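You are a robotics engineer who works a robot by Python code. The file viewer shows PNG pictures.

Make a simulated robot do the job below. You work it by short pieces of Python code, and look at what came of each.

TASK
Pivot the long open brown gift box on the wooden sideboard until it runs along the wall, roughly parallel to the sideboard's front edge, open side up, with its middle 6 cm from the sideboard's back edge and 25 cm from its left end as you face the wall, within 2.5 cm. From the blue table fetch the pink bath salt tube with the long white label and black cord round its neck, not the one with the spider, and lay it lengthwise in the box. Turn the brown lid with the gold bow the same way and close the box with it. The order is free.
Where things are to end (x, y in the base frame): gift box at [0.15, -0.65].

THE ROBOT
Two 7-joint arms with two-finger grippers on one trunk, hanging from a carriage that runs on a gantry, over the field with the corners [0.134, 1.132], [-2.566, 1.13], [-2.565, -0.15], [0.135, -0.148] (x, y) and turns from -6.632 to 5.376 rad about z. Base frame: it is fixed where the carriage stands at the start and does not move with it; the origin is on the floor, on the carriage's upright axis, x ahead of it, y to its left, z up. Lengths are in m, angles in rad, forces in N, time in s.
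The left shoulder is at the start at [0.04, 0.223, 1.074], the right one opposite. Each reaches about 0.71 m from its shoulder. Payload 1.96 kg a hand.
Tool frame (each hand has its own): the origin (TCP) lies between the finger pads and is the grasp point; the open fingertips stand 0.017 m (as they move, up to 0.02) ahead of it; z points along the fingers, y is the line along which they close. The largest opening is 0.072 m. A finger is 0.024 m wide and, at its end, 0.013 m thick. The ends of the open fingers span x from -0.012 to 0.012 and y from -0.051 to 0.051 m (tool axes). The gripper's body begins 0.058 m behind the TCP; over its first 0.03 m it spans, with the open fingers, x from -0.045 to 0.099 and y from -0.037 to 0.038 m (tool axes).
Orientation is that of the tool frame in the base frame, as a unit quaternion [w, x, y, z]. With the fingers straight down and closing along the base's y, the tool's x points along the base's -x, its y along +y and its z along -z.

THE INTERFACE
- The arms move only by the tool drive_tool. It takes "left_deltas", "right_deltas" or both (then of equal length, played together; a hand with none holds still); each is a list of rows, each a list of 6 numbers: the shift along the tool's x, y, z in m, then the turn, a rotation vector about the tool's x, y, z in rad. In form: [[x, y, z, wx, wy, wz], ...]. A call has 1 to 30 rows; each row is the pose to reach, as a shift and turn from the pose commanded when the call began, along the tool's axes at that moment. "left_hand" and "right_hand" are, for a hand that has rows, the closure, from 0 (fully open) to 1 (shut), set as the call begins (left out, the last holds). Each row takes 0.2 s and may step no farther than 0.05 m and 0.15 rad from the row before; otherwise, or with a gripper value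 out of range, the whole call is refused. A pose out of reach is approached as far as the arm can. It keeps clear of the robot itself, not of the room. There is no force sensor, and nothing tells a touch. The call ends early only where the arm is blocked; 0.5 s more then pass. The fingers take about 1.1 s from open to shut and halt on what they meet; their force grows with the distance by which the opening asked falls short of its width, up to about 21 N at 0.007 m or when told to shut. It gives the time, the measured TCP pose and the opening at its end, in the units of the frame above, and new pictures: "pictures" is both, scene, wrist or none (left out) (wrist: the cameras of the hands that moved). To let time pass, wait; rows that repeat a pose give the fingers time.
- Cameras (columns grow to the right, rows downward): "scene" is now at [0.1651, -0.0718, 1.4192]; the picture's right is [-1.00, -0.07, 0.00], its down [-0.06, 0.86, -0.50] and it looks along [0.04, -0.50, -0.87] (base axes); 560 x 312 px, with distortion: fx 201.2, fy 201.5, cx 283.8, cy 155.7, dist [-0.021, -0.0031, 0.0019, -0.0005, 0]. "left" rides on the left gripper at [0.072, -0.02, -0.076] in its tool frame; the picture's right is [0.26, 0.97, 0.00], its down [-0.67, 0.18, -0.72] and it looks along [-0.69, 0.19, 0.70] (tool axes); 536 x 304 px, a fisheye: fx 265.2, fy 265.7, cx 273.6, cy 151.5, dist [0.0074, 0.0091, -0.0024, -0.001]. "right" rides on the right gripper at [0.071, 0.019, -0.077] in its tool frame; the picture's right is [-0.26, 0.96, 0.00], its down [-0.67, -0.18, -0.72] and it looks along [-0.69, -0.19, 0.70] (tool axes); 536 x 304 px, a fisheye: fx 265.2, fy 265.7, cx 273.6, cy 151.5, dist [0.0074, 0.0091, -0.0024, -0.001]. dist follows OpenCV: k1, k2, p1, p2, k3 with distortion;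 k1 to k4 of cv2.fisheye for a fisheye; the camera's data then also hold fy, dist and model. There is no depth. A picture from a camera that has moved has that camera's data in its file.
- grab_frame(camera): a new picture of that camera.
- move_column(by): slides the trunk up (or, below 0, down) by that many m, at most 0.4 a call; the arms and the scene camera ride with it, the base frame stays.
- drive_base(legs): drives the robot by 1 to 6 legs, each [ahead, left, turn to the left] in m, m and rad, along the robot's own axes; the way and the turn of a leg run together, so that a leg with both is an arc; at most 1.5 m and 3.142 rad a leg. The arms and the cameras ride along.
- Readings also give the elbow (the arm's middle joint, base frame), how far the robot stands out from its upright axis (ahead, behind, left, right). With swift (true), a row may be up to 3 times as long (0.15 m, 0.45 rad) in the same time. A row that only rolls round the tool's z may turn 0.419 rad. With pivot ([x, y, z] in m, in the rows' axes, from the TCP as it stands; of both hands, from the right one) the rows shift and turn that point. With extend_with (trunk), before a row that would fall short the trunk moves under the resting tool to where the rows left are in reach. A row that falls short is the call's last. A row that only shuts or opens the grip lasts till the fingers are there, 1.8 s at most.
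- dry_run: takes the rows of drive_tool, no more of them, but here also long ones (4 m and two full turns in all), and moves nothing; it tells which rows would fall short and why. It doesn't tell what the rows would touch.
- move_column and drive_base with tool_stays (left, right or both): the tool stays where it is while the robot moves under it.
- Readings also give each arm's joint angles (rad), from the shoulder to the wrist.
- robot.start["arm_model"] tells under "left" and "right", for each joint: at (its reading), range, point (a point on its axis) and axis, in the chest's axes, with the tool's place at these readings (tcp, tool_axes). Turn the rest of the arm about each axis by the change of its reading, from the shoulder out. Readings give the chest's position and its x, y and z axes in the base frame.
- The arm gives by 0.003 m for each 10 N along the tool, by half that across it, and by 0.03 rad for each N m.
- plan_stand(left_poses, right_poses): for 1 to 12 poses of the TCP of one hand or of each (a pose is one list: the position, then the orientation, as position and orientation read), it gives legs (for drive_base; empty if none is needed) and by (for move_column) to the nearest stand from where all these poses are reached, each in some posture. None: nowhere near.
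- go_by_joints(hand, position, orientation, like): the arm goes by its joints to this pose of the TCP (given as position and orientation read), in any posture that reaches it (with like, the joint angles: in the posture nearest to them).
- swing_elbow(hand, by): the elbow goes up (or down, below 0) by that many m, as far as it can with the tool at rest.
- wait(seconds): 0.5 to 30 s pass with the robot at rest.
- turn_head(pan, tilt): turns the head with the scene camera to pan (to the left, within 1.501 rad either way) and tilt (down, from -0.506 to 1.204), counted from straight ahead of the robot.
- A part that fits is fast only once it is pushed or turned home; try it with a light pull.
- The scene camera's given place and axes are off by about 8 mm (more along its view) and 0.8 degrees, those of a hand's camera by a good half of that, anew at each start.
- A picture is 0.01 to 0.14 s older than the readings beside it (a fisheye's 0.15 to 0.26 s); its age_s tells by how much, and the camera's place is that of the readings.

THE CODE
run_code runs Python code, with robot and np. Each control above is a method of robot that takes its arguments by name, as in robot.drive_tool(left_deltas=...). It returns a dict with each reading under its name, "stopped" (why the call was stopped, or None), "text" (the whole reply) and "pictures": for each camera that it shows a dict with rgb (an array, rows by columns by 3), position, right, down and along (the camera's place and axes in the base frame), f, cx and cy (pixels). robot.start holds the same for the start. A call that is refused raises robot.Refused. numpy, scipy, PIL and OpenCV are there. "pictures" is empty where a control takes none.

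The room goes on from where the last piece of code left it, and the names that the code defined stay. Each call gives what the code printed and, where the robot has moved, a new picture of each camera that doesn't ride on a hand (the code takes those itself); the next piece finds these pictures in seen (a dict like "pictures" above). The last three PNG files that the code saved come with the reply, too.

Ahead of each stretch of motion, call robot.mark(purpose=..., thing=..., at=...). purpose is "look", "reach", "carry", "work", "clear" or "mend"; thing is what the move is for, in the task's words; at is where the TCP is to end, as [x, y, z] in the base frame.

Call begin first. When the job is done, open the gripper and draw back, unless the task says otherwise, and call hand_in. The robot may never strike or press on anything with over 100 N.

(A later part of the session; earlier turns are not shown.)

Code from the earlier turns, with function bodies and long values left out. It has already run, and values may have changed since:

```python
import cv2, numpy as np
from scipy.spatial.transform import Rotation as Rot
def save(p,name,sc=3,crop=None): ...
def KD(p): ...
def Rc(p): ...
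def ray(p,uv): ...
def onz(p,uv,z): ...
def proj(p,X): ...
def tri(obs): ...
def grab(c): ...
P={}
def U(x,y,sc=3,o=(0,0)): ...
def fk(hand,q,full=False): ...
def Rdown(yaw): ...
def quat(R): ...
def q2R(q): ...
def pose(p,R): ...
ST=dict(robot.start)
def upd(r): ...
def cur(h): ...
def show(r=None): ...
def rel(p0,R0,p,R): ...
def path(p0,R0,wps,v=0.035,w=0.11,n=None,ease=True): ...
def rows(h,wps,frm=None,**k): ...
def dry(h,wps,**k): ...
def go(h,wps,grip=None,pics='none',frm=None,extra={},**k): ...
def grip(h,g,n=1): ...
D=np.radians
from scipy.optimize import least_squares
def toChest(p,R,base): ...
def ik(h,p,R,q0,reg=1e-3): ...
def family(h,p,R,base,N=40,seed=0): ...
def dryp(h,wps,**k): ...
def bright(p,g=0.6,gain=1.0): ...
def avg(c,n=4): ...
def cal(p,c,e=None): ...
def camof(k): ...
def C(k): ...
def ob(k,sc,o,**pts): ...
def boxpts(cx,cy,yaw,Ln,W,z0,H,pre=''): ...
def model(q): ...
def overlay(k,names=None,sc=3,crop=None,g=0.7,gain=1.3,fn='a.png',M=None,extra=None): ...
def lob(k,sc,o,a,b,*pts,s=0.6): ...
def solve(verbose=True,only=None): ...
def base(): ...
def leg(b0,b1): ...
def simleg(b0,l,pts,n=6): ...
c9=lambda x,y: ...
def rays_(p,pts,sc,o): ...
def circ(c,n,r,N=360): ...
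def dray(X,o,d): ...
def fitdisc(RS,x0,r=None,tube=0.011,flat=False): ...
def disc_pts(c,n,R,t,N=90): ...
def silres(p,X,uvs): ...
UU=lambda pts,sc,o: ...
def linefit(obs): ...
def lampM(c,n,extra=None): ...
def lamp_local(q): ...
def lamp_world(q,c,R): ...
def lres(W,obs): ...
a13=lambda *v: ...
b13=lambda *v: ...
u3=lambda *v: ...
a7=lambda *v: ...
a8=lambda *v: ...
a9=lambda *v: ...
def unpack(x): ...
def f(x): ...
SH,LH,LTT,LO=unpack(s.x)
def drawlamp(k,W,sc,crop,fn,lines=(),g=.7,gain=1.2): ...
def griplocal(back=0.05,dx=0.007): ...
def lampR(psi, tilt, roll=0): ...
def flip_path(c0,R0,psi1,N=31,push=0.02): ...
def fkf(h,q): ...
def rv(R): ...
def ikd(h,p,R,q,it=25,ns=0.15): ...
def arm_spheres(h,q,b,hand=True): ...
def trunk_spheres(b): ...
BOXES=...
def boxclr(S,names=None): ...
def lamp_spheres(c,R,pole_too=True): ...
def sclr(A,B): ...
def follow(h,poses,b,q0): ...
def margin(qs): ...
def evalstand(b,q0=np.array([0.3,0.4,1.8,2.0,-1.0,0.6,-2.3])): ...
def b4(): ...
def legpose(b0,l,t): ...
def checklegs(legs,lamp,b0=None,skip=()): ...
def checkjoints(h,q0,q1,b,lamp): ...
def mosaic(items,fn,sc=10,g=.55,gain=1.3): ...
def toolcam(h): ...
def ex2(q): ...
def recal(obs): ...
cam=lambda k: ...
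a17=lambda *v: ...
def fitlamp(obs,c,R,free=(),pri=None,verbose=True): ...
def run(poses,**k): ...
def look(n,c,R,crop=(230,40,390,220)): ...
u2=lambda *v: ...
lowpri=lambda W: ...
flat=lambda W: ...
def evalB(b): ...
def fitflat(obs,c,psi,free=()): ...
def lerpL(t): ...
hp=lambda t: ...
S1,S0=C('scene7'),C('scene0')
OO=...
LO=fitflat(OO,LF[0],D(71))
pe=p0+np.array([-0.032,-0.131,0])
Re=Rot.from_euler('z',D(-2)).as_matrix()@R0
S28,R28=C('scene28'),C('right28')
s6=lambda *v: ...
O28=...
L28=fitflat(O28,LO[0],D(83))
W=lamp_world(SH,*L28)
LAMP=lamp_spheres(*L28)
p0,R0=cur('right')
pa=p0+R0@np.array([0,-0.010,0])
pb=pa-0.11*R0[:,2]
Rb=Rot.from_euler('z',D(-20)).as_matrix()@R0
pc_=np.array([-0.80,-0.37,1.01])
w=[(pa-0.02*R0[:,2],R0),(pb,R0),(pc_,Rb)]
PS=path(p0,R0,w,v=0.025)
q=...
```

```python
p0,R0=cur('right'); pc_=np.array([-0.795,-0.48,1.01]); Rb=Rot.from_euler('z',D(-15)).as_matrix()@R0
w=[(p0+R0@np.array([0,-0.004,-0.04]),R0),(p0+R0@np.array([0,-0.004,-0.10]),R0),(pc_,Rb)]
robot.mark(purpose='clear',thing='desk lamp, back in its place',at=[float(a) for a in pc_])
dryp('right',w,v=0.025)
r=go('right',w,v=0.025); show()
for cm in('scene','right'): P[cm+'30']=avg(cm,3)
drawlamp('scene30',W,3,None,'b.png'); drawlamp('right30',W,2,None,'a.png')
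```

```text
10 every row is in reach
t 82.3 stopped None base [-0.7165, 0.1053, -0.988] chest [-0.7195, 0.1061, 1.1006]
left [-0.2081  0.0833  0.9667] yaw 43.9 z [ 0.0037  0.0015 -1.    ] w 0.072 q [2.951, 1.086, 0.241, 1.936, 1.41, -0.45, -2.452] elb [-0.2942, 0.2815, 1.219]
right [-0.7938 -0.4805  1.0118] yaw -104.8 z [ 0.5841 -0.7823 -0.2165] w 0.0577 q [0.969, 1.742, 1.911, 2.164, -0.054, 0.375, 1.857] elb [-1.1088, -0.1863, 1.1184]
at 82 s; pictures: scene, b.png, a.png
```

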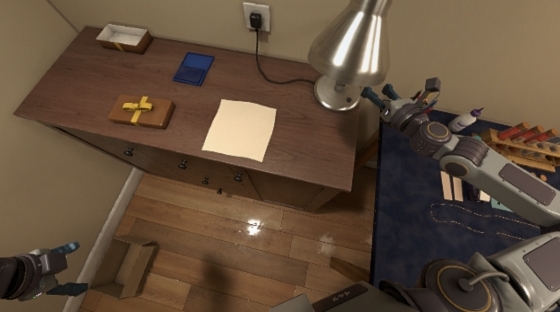

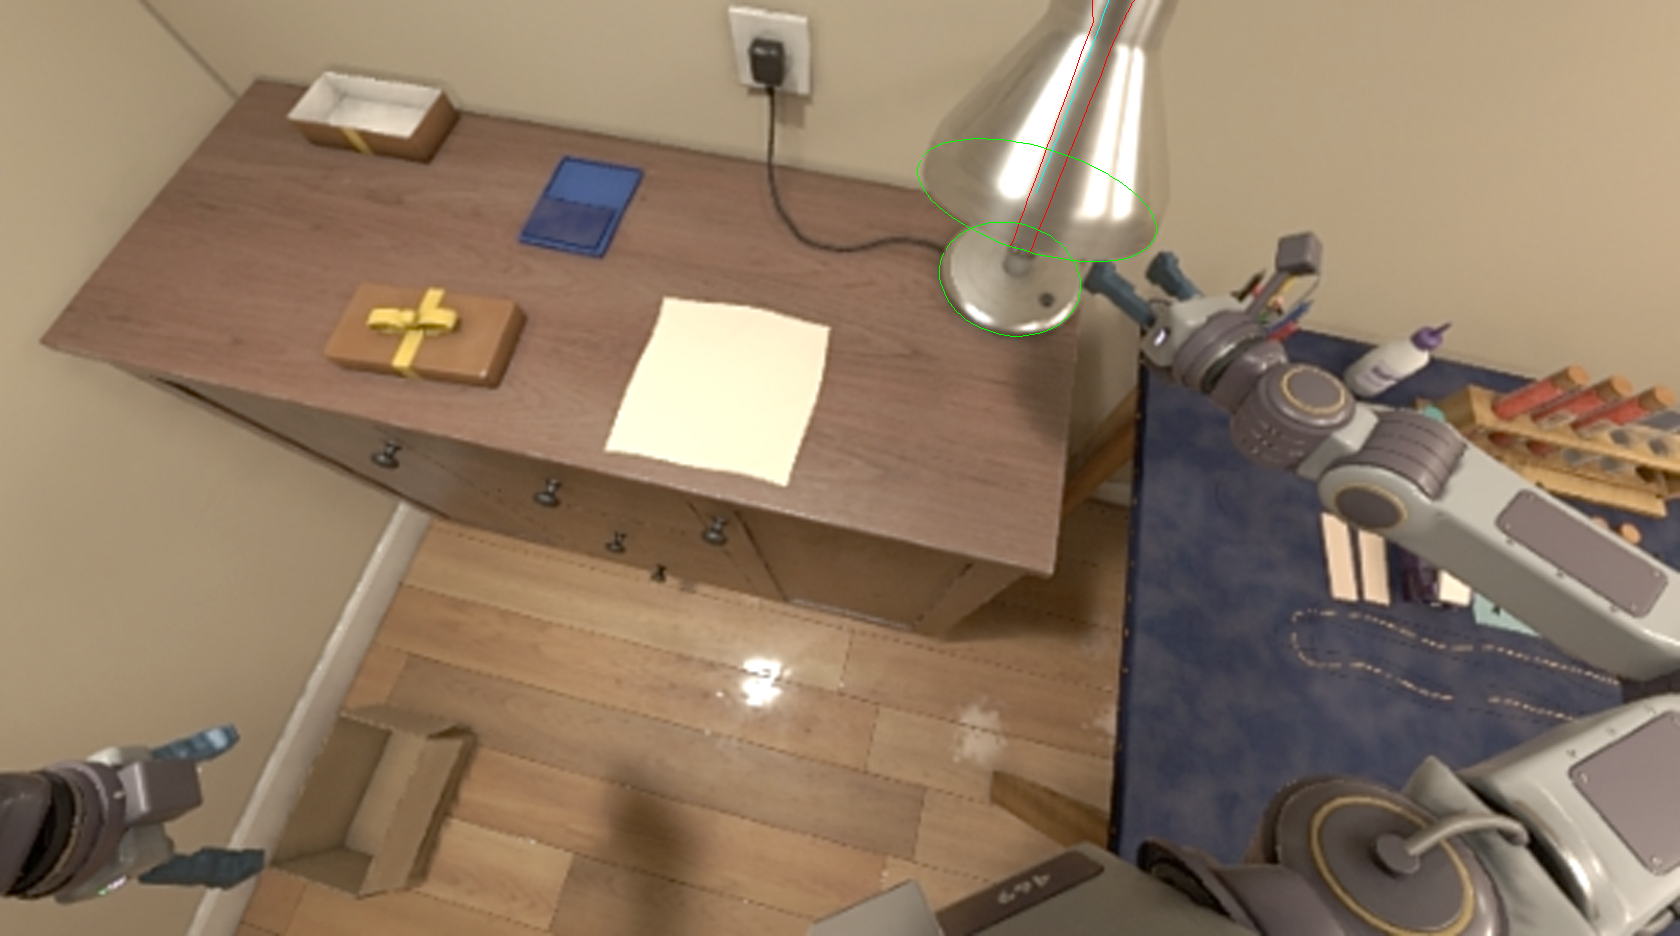

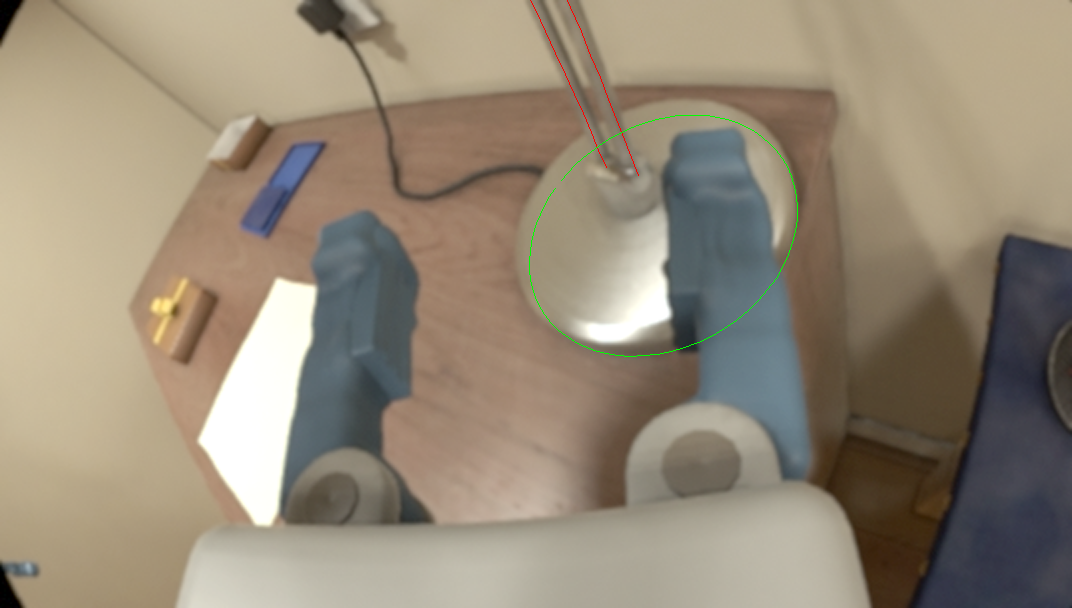

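```python
BOXES['mid']=([-2.54,-0.5,0.7],[-1.55,-0.1,0.87])
b0=base()
for tgt in([-1.68,0.28,D(-90)],[-1.68,0.33,D(-90)]):
    l=leg(b0,tgt); print(l); checklegs([l],LAMP)
m=[-0.95,0.33,D(-65)]
legs=[leg(b0,m),leg(m,[-1.68,0.28,D(-90)])]; checklegs(legs,LAMP)
bb0=b4(); l=leg(b0,[-1.68,0.28,D(-90)])
for t in np.linspace(0,1,11):
    b=legpose(bb0,l,t); print(b.round(2),[ (round(sclr(arm_spheres(h,np.array(ST[h+'_joint angles']),b),LAMP),2),{k:round(v,2) for k,v in boxclr(arm_spheres(h,np.array(ST[h+'_joint angles']),b),('stuff','sideboard','mid')).items()}) for h in('left','right')])
```

```text
[-0.44929654190089824, -0.8823047307780352, -0.5837869639988004]
end [-1.68    0.28   -1.5708  1.1006] {('right', 'stuff'): 0.046, ('right', 'lamp'): 0.11, ('right', 'mid'): 0.111, ('right', 'sideboard'): 0.144, ('left', 'sideboard'): 0.167}
[-0.49786837986538185, -0.8677100566780651, -0.5837869639988004]
end [-1.68    0.33   -1.5708  1.1006] {('right', 'stuff'): 0.046, ('right', 'lamp'): 0.11, ('right', 'mid'): 0.111, ('right', 'sideboard'): 0.144, ('left', 'sideboard'): 0.19}
end [-1.68    0.28   -1.5708  1.1006] {('right', 'stuff'): 0.081, ('right', 'lamp'): 0.11, ('right', 'mid'): 0.111, ('right', 'sideboard'): 0.144, ('right', 'wall'): 0.195}
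[-0.72  0.11 -0.99  1.1 ] [(np.float64(0.46), {'sideboard': np.float64(0.29), 'stuff': np.float64(0.79), 'mid': np.float64(1.05)}), (np.float64(0.11), {'sideboard': np.float64(0.14), 'stuff': np.float64(0.12), 'mid': np.float64(0.45)})]
[-0.82  0.1  -1.05  1.1 ] [(np.float64(0.39), {'sideboard': np.float64(0.25), 'stuff': np.float64(0.72), 'mid': np.float64(0.96)}), (np.float64(0.19), {'sideboard': np.float64(0.19), 'stuff': np.float64(0.05), 'mid': np.float64(0.36)})]
[-0.92  0.1  -1.1   1.1 ] [(np.float64(0.31), {'sideboard': np.float64(0.22), 'stuff': np.float64(0.67), 'mid': np.float64(0.86)}), (np.float64(0.28), {'sideboard': np.float64(0.27), 'stuff': np.float64(0.05), 'mid': np.float64(0.27)})]
[-1.02  0.1  -1.16  1.1 ] [(np.float64(0.24), {'sideboard': np.float64(0.2), 'stuff': np.float64(0.62), 'mid': np.float64(0.77)}), (np.float64(0.4), {'sideboard': np.float64(0.38), 'stuff': np.float64(0.05), 'mid': np.float64(0.21)})]
[-1.11  0.11 -1.22  1.1 ] [(np.float64(0.21), {'sideboard': np.float64(0.18), 'stuff': np.float64(0.54), 'mid': np.float64(0.68)}), (np.float64(0.52), {'sideboard': np.float64(0.5), 'stuff': np.float64(0.06), 'mid': np.float64(0.17)})]
[-1.21  0.12 -1.28  1.1 ] [(np.float64(0.21), {'sideboard': np.float64(0.17), 'stuff': np.float64(0.47), 'mid': np.float64(0.6)}), (np.float64(0.65), {'sideboard': np.float64(0.63), 'stuff': np.float64(0.08), 'mid': np.float64(0.12)})]
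[-1.31  0.14 -1.34  1.1 ] [(np.float64(0.24), {'sideboard': np.float64(0.17), 'stuff': np.float64(0.42), 'mid': np.float64(0.52)}), (np.float64(0.77), {'sideboard': np.float64(0.75), 'stuff': np.float64(0.11), 'mid': np.float64(0.11)})]
[-1.4   0.17 -1.4   1.1 ] [(np.float64(0.3), {'sideboard': np.float64(0.21), 'stuff': np.float64(0.39), 'mid': np.float64(0.46)}), (np.float64(0.9), {'sideboard': np.float64(0.86), 'stuff': np.float64(0.15), 'mid': np.float64(0.11)})]
[-1.5   0.2  -1.45  1.1 ] [(np.float64(0.38), {'sideboard': np.float64(0.29), 'stuff': np.float64(0.4), 'mid': np.float64(0.41)}), (np.float64(1.03), {'sideboard': np.float64(0.96), 'stuff': np.float64(0.2), 'mid': np.float64(0.11)})]
[-1.59  0.24 -1.51  1.1 ] [(np.float64(0.47), {'sideboard': np.float64(0.39), 'stuff': np.float64(0.41), 'mid': np.float64(0.37)}), (np.float64(1.14), {'sideboard': np.float64(1.07), 'stuff': np.float64(0.25), 'mid': np.float64(0.11)})]
[-1.68  0.28 -1.57  1.1 ] [(np.float64(0.56), {'sideboard': np.float64(0.48), 'stuff': np.float64(0.43), 'mid': np.float64(0.29)}), (np.float64(1.24), {'sideboard': np.float64(1.17), 'stuff': np.float64(0.32), 'mid': np.float64(0.11)})]
at 82 s; pictures: none, as the robot has not moved
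```

```python
robot.mark(purpose='reach',thing='pink bath salt tube with the long white label',at=[-1.78,-0.125,0.76])
r=upd(robot.drive_base(legs=legs)); show()
P['scene31']=avg('scene',8)
save(bright(P['scene31'],.8,1.1),'a.png',3)
uv=proj(C('scene31'),[-1.77,-0.11,0.755])[0].astype(int); print(uv)
cr=(uv[0]-45,uv[1]-40,uv[0]+45,uv[1]+30); print(cr)
save(bright(P['scene31'],.8,1.1),'b.png',14,cr)
```

```text
t 88.3 stopped None base [-1.6834, 0.2746, -1.568] chest [-1.6839, 0.2799, 1.0996]
left [-1.2703 -0.0207  0.968 ] yaw 10.4 z [ 0.0002 -0.002  -1.    ] w 0.072 q [2.951, 1.086, 0.241, 1.936, 1.41, -0.45, -2.452] elb [-1.2349, 0.1896, 1.2225]
right [-2.0697 -0.1697  1.0114] yaw -137.9 z [ 0.0595 -0.9742 -0.2178] w 0.0577 q [0.97, 1.744, 1.913, 2.164, -0.052, 0.374, 1.859] elb [-2.1661, 0.2482, 1.1214]
[280 176]
(np.int64(235), np.int64(136), np.int64(325), np.int64(206))
at 88 s; pictures: scene, a.png, b.png
```

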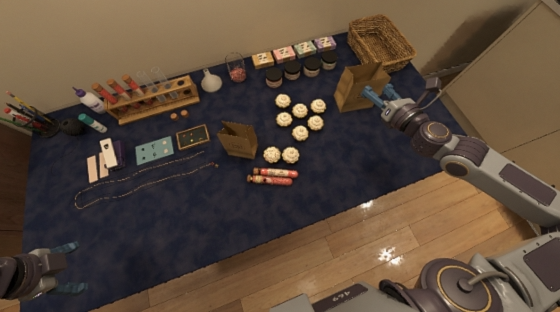

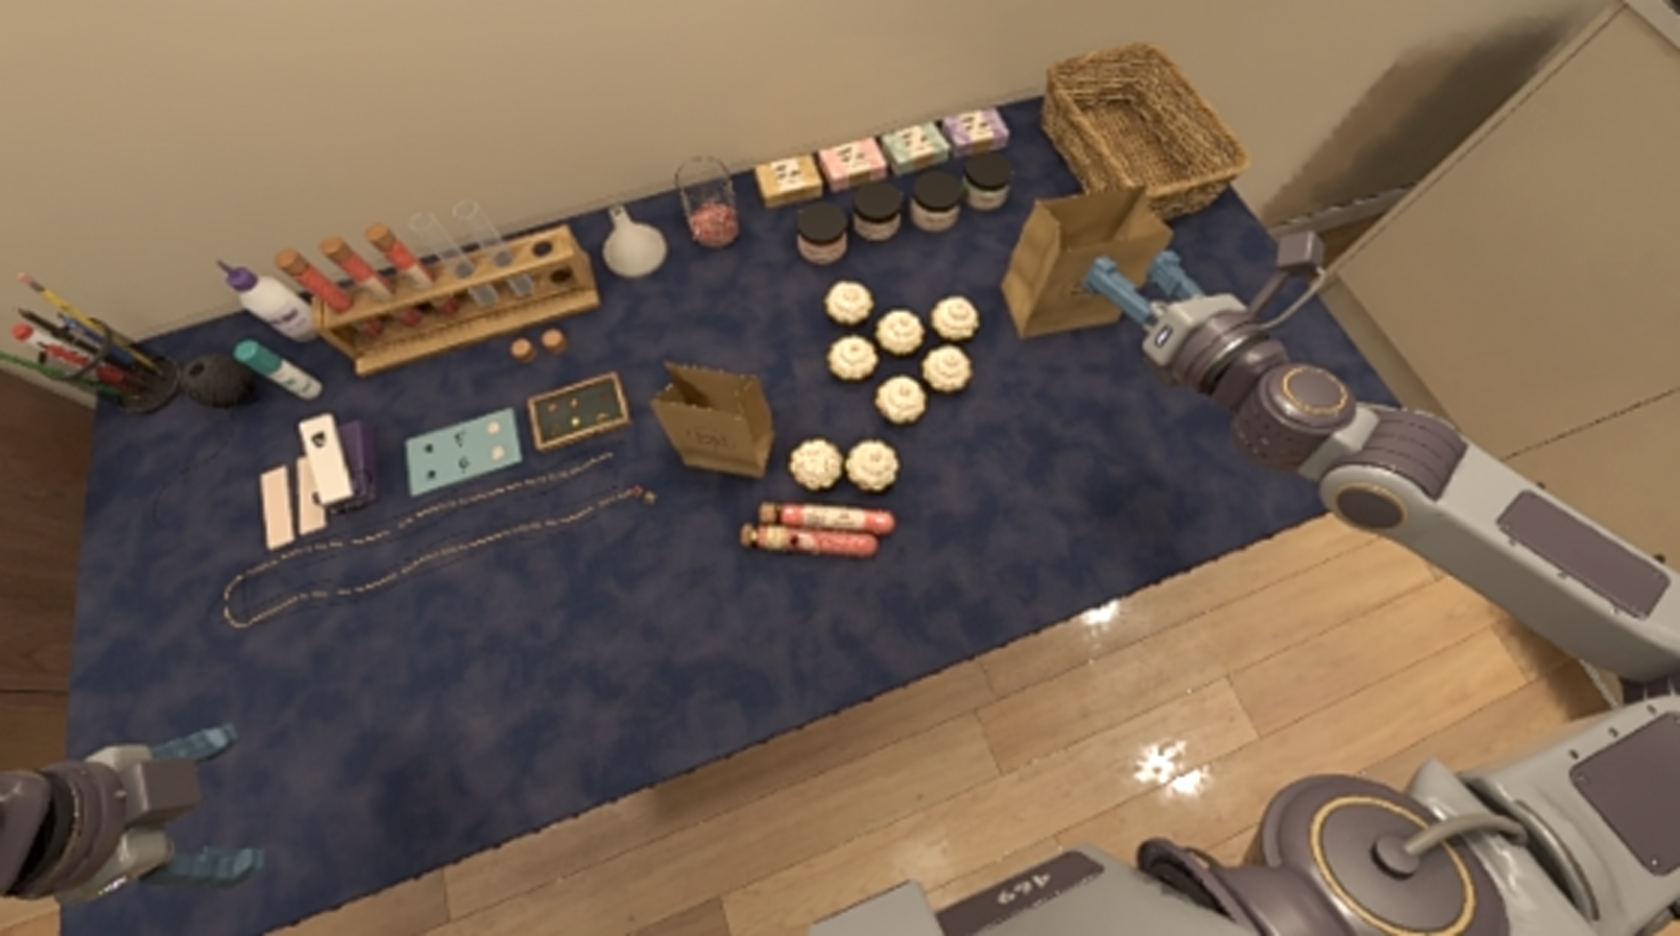

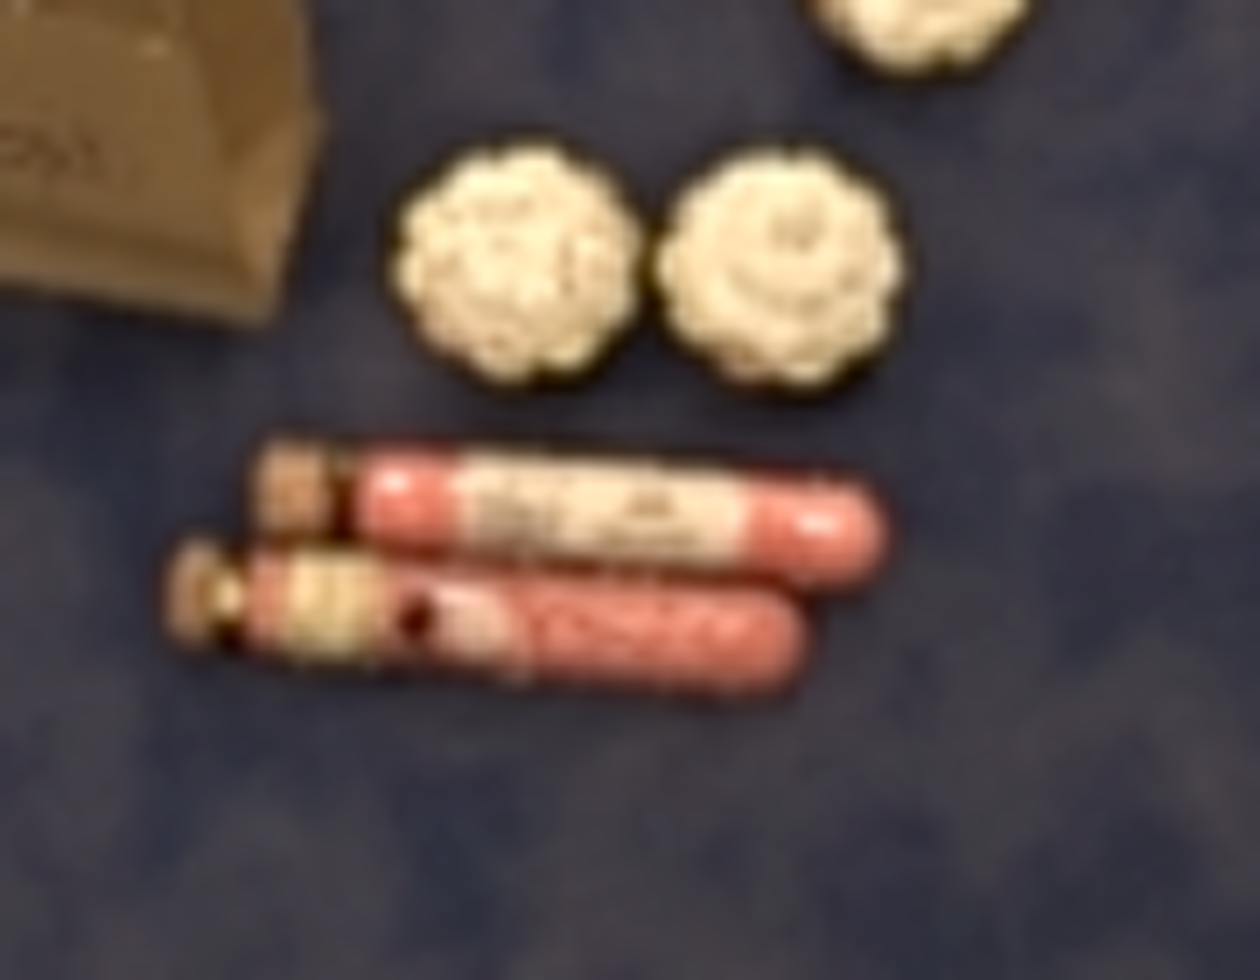

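```python
S31=C('scene31'); s14=lambda *v:UU(v,14,(235,136))
for nme,pts,z in(('target',s14((250,483),(888,532),(600,462),(600,562)),0.755),('spider',s14((165,592),(808,640),(600,580),(600,683)),0.755),('cakes',s14((520,265),(782,268),(520,385),(790,388)),0.77)):
    X=onz(S31,pts,z); print(nme,X,np.linalg.norm(X[0]-X[1]),np.linalg.norm(X[2]-X[3]),np.degrees(np.arctan2(*(X[1]-X[0])[1::-1])))
print('bag base',onz(S31,u3((685,463),(765,477),(773,440)),0.742),'bag2',onz(S31,u3((1022,338),(1122,320),(1003,285)),0.742))
for z in(0.84,0.87,0.9): print(z,onz(S31,u3((652,402),(745,415),(760,377),(667,365)),z)[:,:2].ravel(),onz(S31,u3((1060,243),(1172,232),(1143,186),(1035,201)),z)[:,:2].ravel())
Rt=Rdown(D(157)); q=np.array(ST['right_joint angles']); p0,R0=cur('right'); b=b4()
w=[([-1.90,-0.07,0.90],Rt),([-1.835,-0.10,0.80],Rt),([-1.835,-0.10,0.758],Rt)]
for p,R in path(p0,R0,w)[1::2]:
    q,e=ikd('right',*toChest(p,R,b),q,14,ns=0.1); print(p.round(3),q.round(2),round(e,4))
dry('right',w)
```

```text
target [[-1.6846 -0.1664  0.755 ]
 [-1.8307 -0.0993  0.755 ]
 [-1.7691 -0.1413  0.755 ]
 [-1.7604 -0.1168  0.755 ]] 0.160678586408195 0.026068265522562906 155.34137060515633
spider [[-1.6566 -0.1466  0.755 ]
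 [-1.8019 -0.0804  0.755 ]
 [-1.7588 -0.1124  0.755 ]
 [-1.7501 -0.088   0.755 ]] 0.15958879032503812 0.02600432718298557 155.51081550109055
cakes [[-1.7662 -0.1929  0.77  ]
 [-1.8284 -0.1694  0.77  ]
 [-1.7557 -0.1625  0.77  ]
 [-1.8188 -0.1386  0.77  ]] 0.06647584097537318 0.06736665829729122 159.2697490091548
bag base [[-1.6177 -0.2611  0.742 ]
 [-1.7048 -0.2097  0.742 ]
 [-1.7288 -0.2535  0.742 ]] bag2 [[-2.0913 -0.2831  0.742 ]
 [-2.2361 -0.2629  0.742 ]
 [-2.1053 -0.3716  0.742 ]]
0.84 [-1.6143 -0.2974 -1.706  -0.2469 -1.7353 -0.2868 -1.641  -0.3377] [-2.1454 -0.3439 -2.2913 -0.3127 -2.2967 -0.3935 -2.1472 -0.4168]
0.87 [-1.6189 -0.2789 -1.706  -0.2309 -1.7339 -0.2688 -1.6444 -0.3171] [-2.1232 -0.3231 -2.2618 -0.2934 -2.2669 -0.3701 -2.1249 -0.3922]
0.9 [-1.6236 -0.2604 -1.7061 -0.215  -1.7324 -0.2508 -1.6477 -0.2966] [-2.1011 -0.3022 -2.2323 -0.2741 -2.2371 -0.3468 -2.1027 -0.3677]
[-2.068 -0.154  1.011] [1.04 1.78 1.9  2.24 0.07 0.47 2.  ] 0.0
[-2.062 -0.129  1.008] [1.15 1.79 1.97 2.37 0.48 0.63 2.41] 0.0
[-2.05  -0.109  1.003] [1.31 1.63 2.09 2.45 1.12 0.69 3.  ] 0.0022
[-2.035 -0.094  0.995] [1.66 1.37 1.86 2.51 1.47 0.64 3.  ] 0.1762
[-2.017 -0.083  0.984] [2.12 1.08 1.33 2.51 1.47 0.57 3.  ] 0.3394
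[-1.995 -0.077  0.971] [2.36 0.92 1.01 2.47 1.47 0.28 3.  ] 0.4116
[-1.971 -0.073  0.955] [2.31 0.9  1.05 2.32 1.47 0.05 3.  ] 0.426
[-1.946 -0.071  0.937] [ 2.15  0.86  1.17  2.22  1.47 -0.06  3.  ] 0.4675
[-1.92  -0.07   0.917] [ 1.95  0.82  1.33  2.11  1.47 -0.11  3.  ] 0.5077
[-1.89  -0.072  0.891] [ 1.74  0.76  1.5   2.01  1.47 -0.07  3.  ] 0.5433
[-1.843 -0.095  0.829] [1.42 0.54 1.68 1.79 1.47 0.24 3.  ] 0.5321
[-1.835 -0.1    0.767] [1.06 0.39 1.97 1.56 1.47 0.65 3.  ] 0.4647
right hand would fall short: row 1, 2, 3 (row 1: joint 7 at its end (1 is at the shoulder); short by 0.166 m and 1.536 rad; another posture of the arm reaches the last pose; with extend_with the robot looks for a place from which the rows are in reach)
at 88 s; pictures: scene
```

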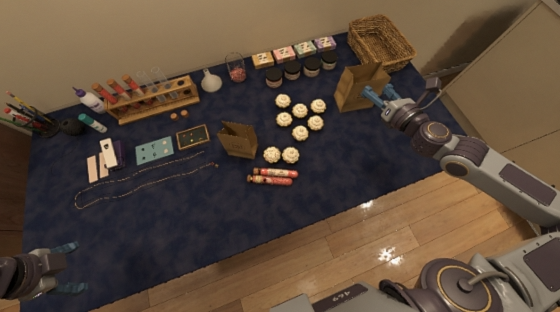

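```python
Rt=Rdown(D(-24.6)); u=np.array([np.cos(D(155.4)),np.sin(D(155.4)),0]); tip=np.array([-1.8307,-0.0993,0.755])
pre=tip-0.035*u+[0,0,0.10]; print(pre)
w=[([-1.93,-0.13,0.93],Rdown(D(-50))),(pre,Rt)]
q=np.array(ST['right_joint angles'])
for p,R in path(p0,R0,w+[(tip-0.008*u,Rt)])[1::2]:
    q,e=ikd('right',*toChest(p,R,b),q,14,ns=0.1); print(p.round(3),q.round(2),round(e,4))
dryp('right',w); dry('right',w+[(tip-0.008*u,Rt),(tip+0.03*u,Rt),(tip+[0,0.02,0.2],Rt)])
```

```text
[-1.7989 -0.1139  0.855 ]
[-2.069 -0.168  1.011] [1.06 1.75 1.94 2.14 0.16 0.29 1.89] 0.0
[-2.062 -0.163  1.007] [1.19 1.69 2.02 2.09 0.56 0.17 1.89] 0.0
[-2.048 -0.158  0.999] [1.33 1.56 2.05 2.03 0.93 0.09 1.86] 0.0
[-2.029 -0.152  0.987] [1.5  1.4  1.99 1.95 1.23 0.04 1.82] 0.0
[-2.005 -0.146  0.973] [ 1.7   1.23  1.8   1.87  1.41 -0.01  1.8 ] 0.0
[-1.977 -0.14   0.957] [ 1.93  1.05  1.46  1.8   1.45 -0.12  1.81] 0.0
[-1.945 -0.133  0.939] [ 2.07  0.8   1.16  1.72  1.39 -0.29  1.81] 0.0
[-1.899 -0.126  0.917] [ 2.09  0.6   1.03  1.72  1.27 -0.38  1.82] 0.0
[-1.819 -0.118  0.881] [ 2.    0.37  1.02  1.71  1.13 -0.34  1.86] 0.0
[-1.8   -0.111  0.831] [ 1.9   0.28  0.96  1.69  1.02 -0.25  1.81] 0.0
[-1.818 -0.104  0.765] [ 1.75  0.3   0.87  1.65  0.91 -0.13  1.76] 0.0
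20 every row is in reach
every row is in reach
at 88 s; pictures: scene
```

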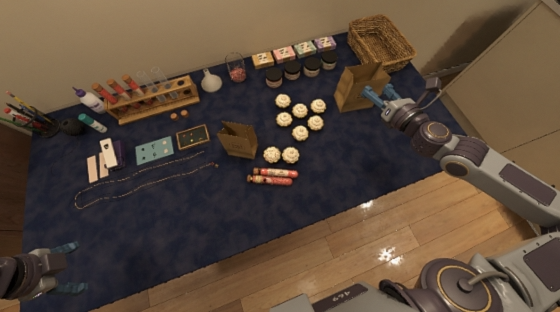

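```python
def snap(n,cams=('scene','right'),N=4):
    for cm in cams:
        P[cm+str(n)]=avg(cm,N)
        if cm!='scene': P[cm+str(n)]['tcp']=cur(cm)
snap(31,('right',),2)
robot.mark(purpose='reach',thing='pink bath salt tube with the long white label',at=[float(a) for a in tip-0.008*u])
r=go('right',w); show(); snap(32)
overlay('right32',M={'tip':tip,'sp':np.array([-1.8019,-0.0804,0.755]),'cake':np.array([-1.8284,-0.1694,0.77])},fn='a.png',g=.85,gain=1)
```

```text
t 92.8 stopped None base [-1.6837, 0.2746, -1.568] chest [-1.6847, 0.2778, 1.0996]
left [-1.2705 -0.0208  0.9681] yaw 10.4 z [ 0.002   0.0002 -1.    ] w 0.072 q [2.948, 1.089, 0.251, 1.932, 1.421, -0.449, -2.456] elb [-1.2345, 0.1868, 1.2152]
right [-1.7997 -0.1148  0.8547] yaw -24.7 z [-0.0004 -0.002  -1.    ] w 0.0577 q [1.902, 0.312, 1.063, 1.682, 1.14, -0.267, 1.782] elb [-1.9647, -0.0084, 1.1705]
at 93 s; pictures: scene, a.png
```

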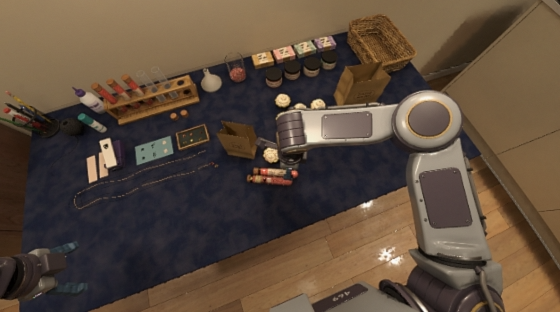

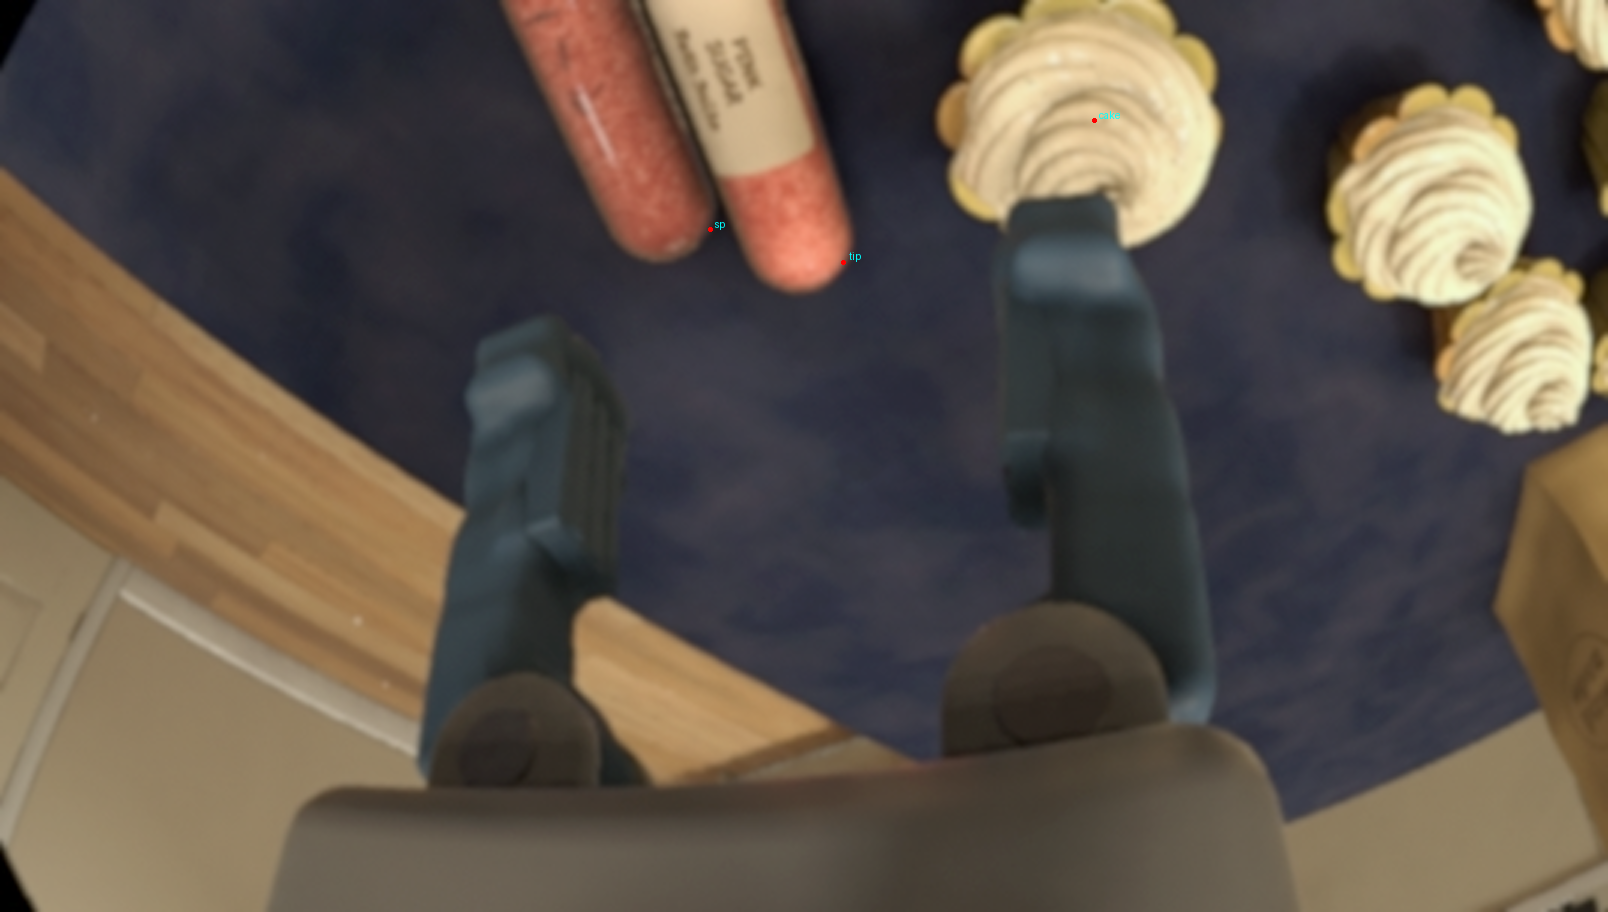

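```python
save(bright(P['right32'],.8,1.0),'a.png',9,(160,0,300,110))
def edgepts(k,a,b,n,half=6,ch=None,sign=-1):
    # subpixel edges along normals of a pixel polyline segment
    from scipy.ndimage import map_coordinates,gaussian_filter1d
    im=np.asarray(P[k]['rgb'],float); im=im@np.array(ch if ch is not None else [1/3]*3)
    a,b=np.array(a,float),np.array(b,float); d=(b-a)/np.linalg.norm(b-a); nn=np.array([-d[1],d[0]]); out=[]
    for c in np.linspace(a,b,n):
        s=np.arange(-half,half+.01,.1); pts=c+np.outer(s,nn); v=map_coordinates(im,[pts[:,1],pts[:,0]],order=3,mode='nearest'); gq=gaussian_filter1d(v,4,order=1)
        i=np.argmax(np.abs(gq) if sign==0 else sign*gq); out.append(pts[i])
    return np.array(out)
save(bright(avg('scene',8),.8,1.0),'b.png',16,(240,155,310,195))
```

```text
at 93 s; pictures: a.png, b.png
```

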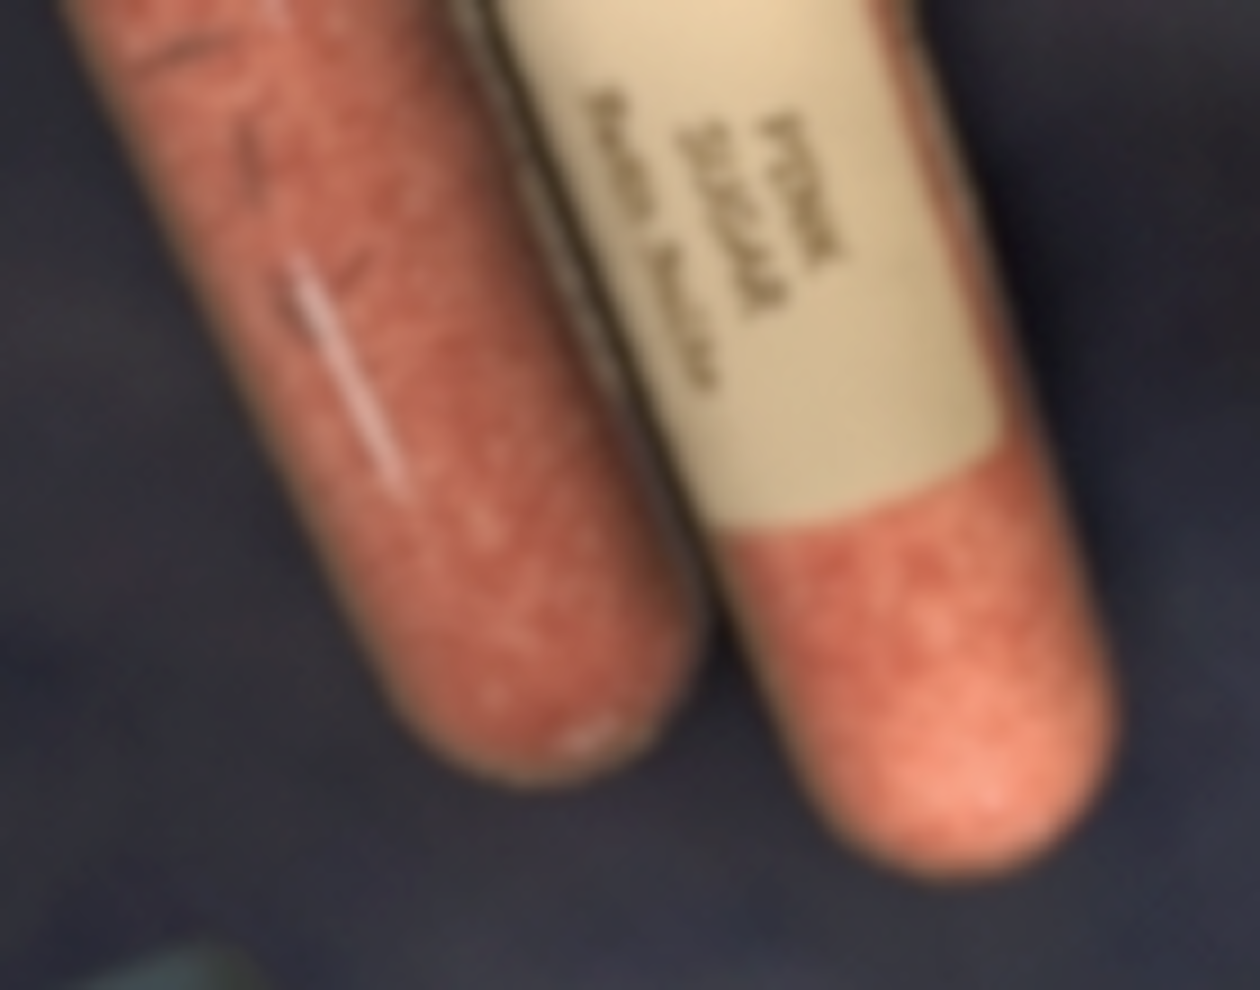

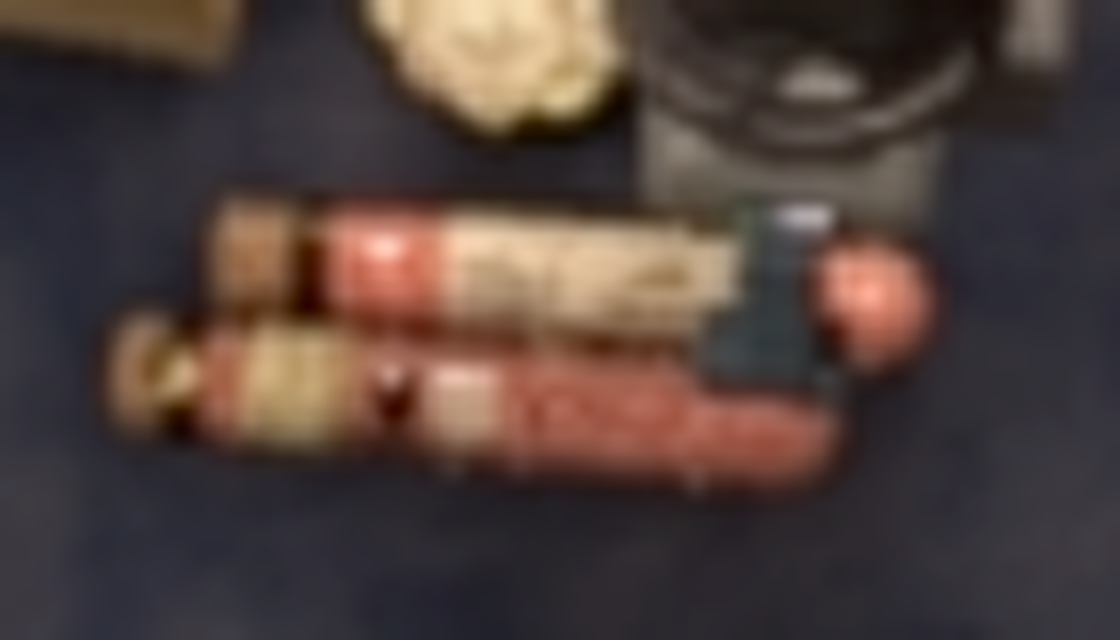

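```python
def segray(o,d,a,b):
    X=np.linspace(a,b,800); return dray(X,o,d)
def segray(o,d,a,b):
    e=b-a; w_=a-o; ep=e-(e@d)*d; wp=w_-(w_@d)*d; t=np.clip(-(wp@ep)/(ep@ep),0,1); return np.linalg.norm(wp+t*ep)
R32=C('right32'); s9=lambda *v:UU(v,9,(160,0))
TOB={'T':[(R32,s9((500,50),(610,300),(705,540),(790,750),(860,850),(955,884),(1060,845),(1120,720),(1075,520),(990,240),(915,20)),.0003),
          (S31,s14((420,448),(600,460),(780,474),(860,488),(890,535),(860,578),(810,586)),.0012)],
     'S':[(R32,s9((65,20),(190,280),(320,550),(410,725),(530,792),(650,750),(712,620),(660,450),(560,210),(480,20)),.0003),
          (S31,s14((430,672),(600,685),(740,697),(790,675),(810,635),(790,598)),.0012)]}
def capfit(TOB,x0):
    def f(x):
        r=[]
        for i,k in enumerate('TS'):
            c=np.r_[x[3*i:3*i+2],x[6]]; uu=np.array([np.cos(x[3*i+2]),np.sin(x[3*i+2]),0])
            for p,uv,sg in TOB[k]: r+=[(segray(p['position'],d,c,c-0.13*uu)-x[7])/sg for d in ray(p,uv)]
        return np.array(r)
    s=least_squares(f,x0,x_scale=0.01,loss='soft_l1'); print('rms',np.sqrt((s.fun**2).mean()),np.sqrt(np.diag(np.linalg.inv(s.jac.T@s.jac)))); return s.x
xt=capfit(TOB,[-1.815,-0.1,D(155),-1.787,-0.08,D(155),0.765,0.013]); print(xt,np.degrees(xt[[2,5]]))
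def rep(xt):
    u=np.array([np.cos(xt[2]),np.sin(xt[2]),0]); n=np.array([-u[1],u[0],0]); cT=np.r_[xt[:2],xt[6]]; cS=np.r_[xt[3:5],xt[6]]
    print('spider centre rel: along',(cS-cT)@u,'across',(cS-cT)@n,'r',xt[7],'table z',xt[6]-xt[7]); return u,n,cT,cS
u,nn,cT,cS=rep(xt)
for z in(0.775,0.785,0.795):
    X=onz(R32,u3((937,120),(948,180),(990,222),(962,50),(1222,120),(1170,10)),z); print(z,'cake along',((X-cT)@u).round(3),'across',((X-cT)@nn).round(3))
    X=onz(S31,s14((790,388),(900,270),(660,265),(790,148)),z); print('   scene',((X-cT)@u).round(3),((X-cT)@nn).round(3))
print(tri([(R32,U(1108,192)),(S31,s14((795,225))[0])]))
print('front edge',onz(R32,u3((5,172),(465,515),(610,598),(920,758)),0.75),onz(R32,u3((5,172),(465,515),(610,598),(920,758)),0.76), onz(S31,u3((400,868),(900,680),(1320,517)),0.75),onz(S31,u3((400,868),(900,680),(1320,517)),0.76))
```

```text
rms 1.0923336826197205 [0.0004 0.0004 0.0064 0.0003 0.0004 0.0063 0.0008 0.0001]
[-1.8128 -0.1002  2.7162 -1.7862 -0.0824  2.7189  0.7676  0.0128] [155.6242 155.7819]
spider centre rel: along -0.016914849862569994 across -0.02723438408951308 r 0.01275858069039353 table z 0.754882831864597
0.775 cake along [-0.024 -0.01   0.003 -0.037 -0.012 -0.038] across [0.036 0.036 0.043 0.044 0.097 0.087]
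   scene [-0.011  0.015 -0.045 -0.014] [0.036 0.069 0.066 0.101]
0.785 cake along [-0.028 -0.015 -0.003 -0.04  -0.017 -0.041] across [0.036 0.035 0.042 0.043 0.093 0.083]
   scene [-0.011  0.015 -0.045 -0.015] [0.032 0.065 0.062 0.096]
0.795 cake along [-0.032 -0.02  -0.009 -0.044 -0.022 -0.045] across [0.035 0.035 0.041 0.042 0.088 0.079]
   scene [-0.011  0.014 -0.045 -0.015] [0.029 0.061 0.058 0.092]
(array([-1.8279, -0.1653,  0.8015]), [np.float64(4.896604683012487), np.float64(0.7967947869164741)])
front edge [[-1.6063  0.0739  0.75  ]
 [-1.8225  0.0741  0.75  ]
 [-1.8912  0.0711  0.75  ]
 [-2.1049  0.067   0.75  ]] [[-1.6142  0.0605  0.76  ]
 [-1.8182  0.0607  0.76  ]
 [-1.883   0.0579  0.76  ]
 [-2.0847  0.054   0.76  ]] [[-1.2488  0.0594  0.75  ]
 [-1.7715  0.0649  0.75  ]
 [-2.3178  0.0713  0.75  ]] [[-1.2555  0.0596  0.76  ]
 [-1.7705  0.065   0.76  ]
 [-2.3089  0.0713  0.76  ]]
at 93 s; pictures: none, as the robot has not moved
```

```python
Rt=Rdown(xt[2]-np.pi); hov=cT+0.010*u+[0,0,0.042]
r=go('right',[(hov,Rt)],grip=0.5,v=0.02); show(); snap(33,('right',))
def tubeM(xt):
    u,nn,cT,cS=rep(xt); M={}
    for nme,c in(('T',cT),('S',cS)):
        M[nme]=c; M[nme+'tip']=c+xt[7]*u
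    return M
overlay('right33',M=tubeM(xt),fn='a.png',g=.8,gain=1); save(bright(P['right33'],.8,1.0),'b.png',7,(130,0,350,160))
```

```text
t 94.1 stopped None base [-1.6837, 0.2746, -1.568] chest [-1.6847, 0.2779, 1.0996]
left [-1.2705 -0.0207  0.9681] yaw 10.4 z [ 0.0002 -0.002  -1.    ] w 0.072 q [2.95, 1.089, 0.251, 1.932, 1.421, -0.449, -2.456] elb [-1.2345, 0.1868, 1.2152]
right [-1.8201 -0.0968  0.8099] yaw -24.2 z [-0.0028 -0.0035 -1.    ] w 0.0355 q [1.82, 0.387, 0.998, 1.768, 1.063, -0.134, 1.773] elb [-1.9839, -0.0096, 1.1474]
spider centre rel: along -0.016914849862569994 across -0.02723438408951308 r 0.01275858069039353 table z 0.754882831864597
at 94 s; pictures: scene, a.png, b.png
```

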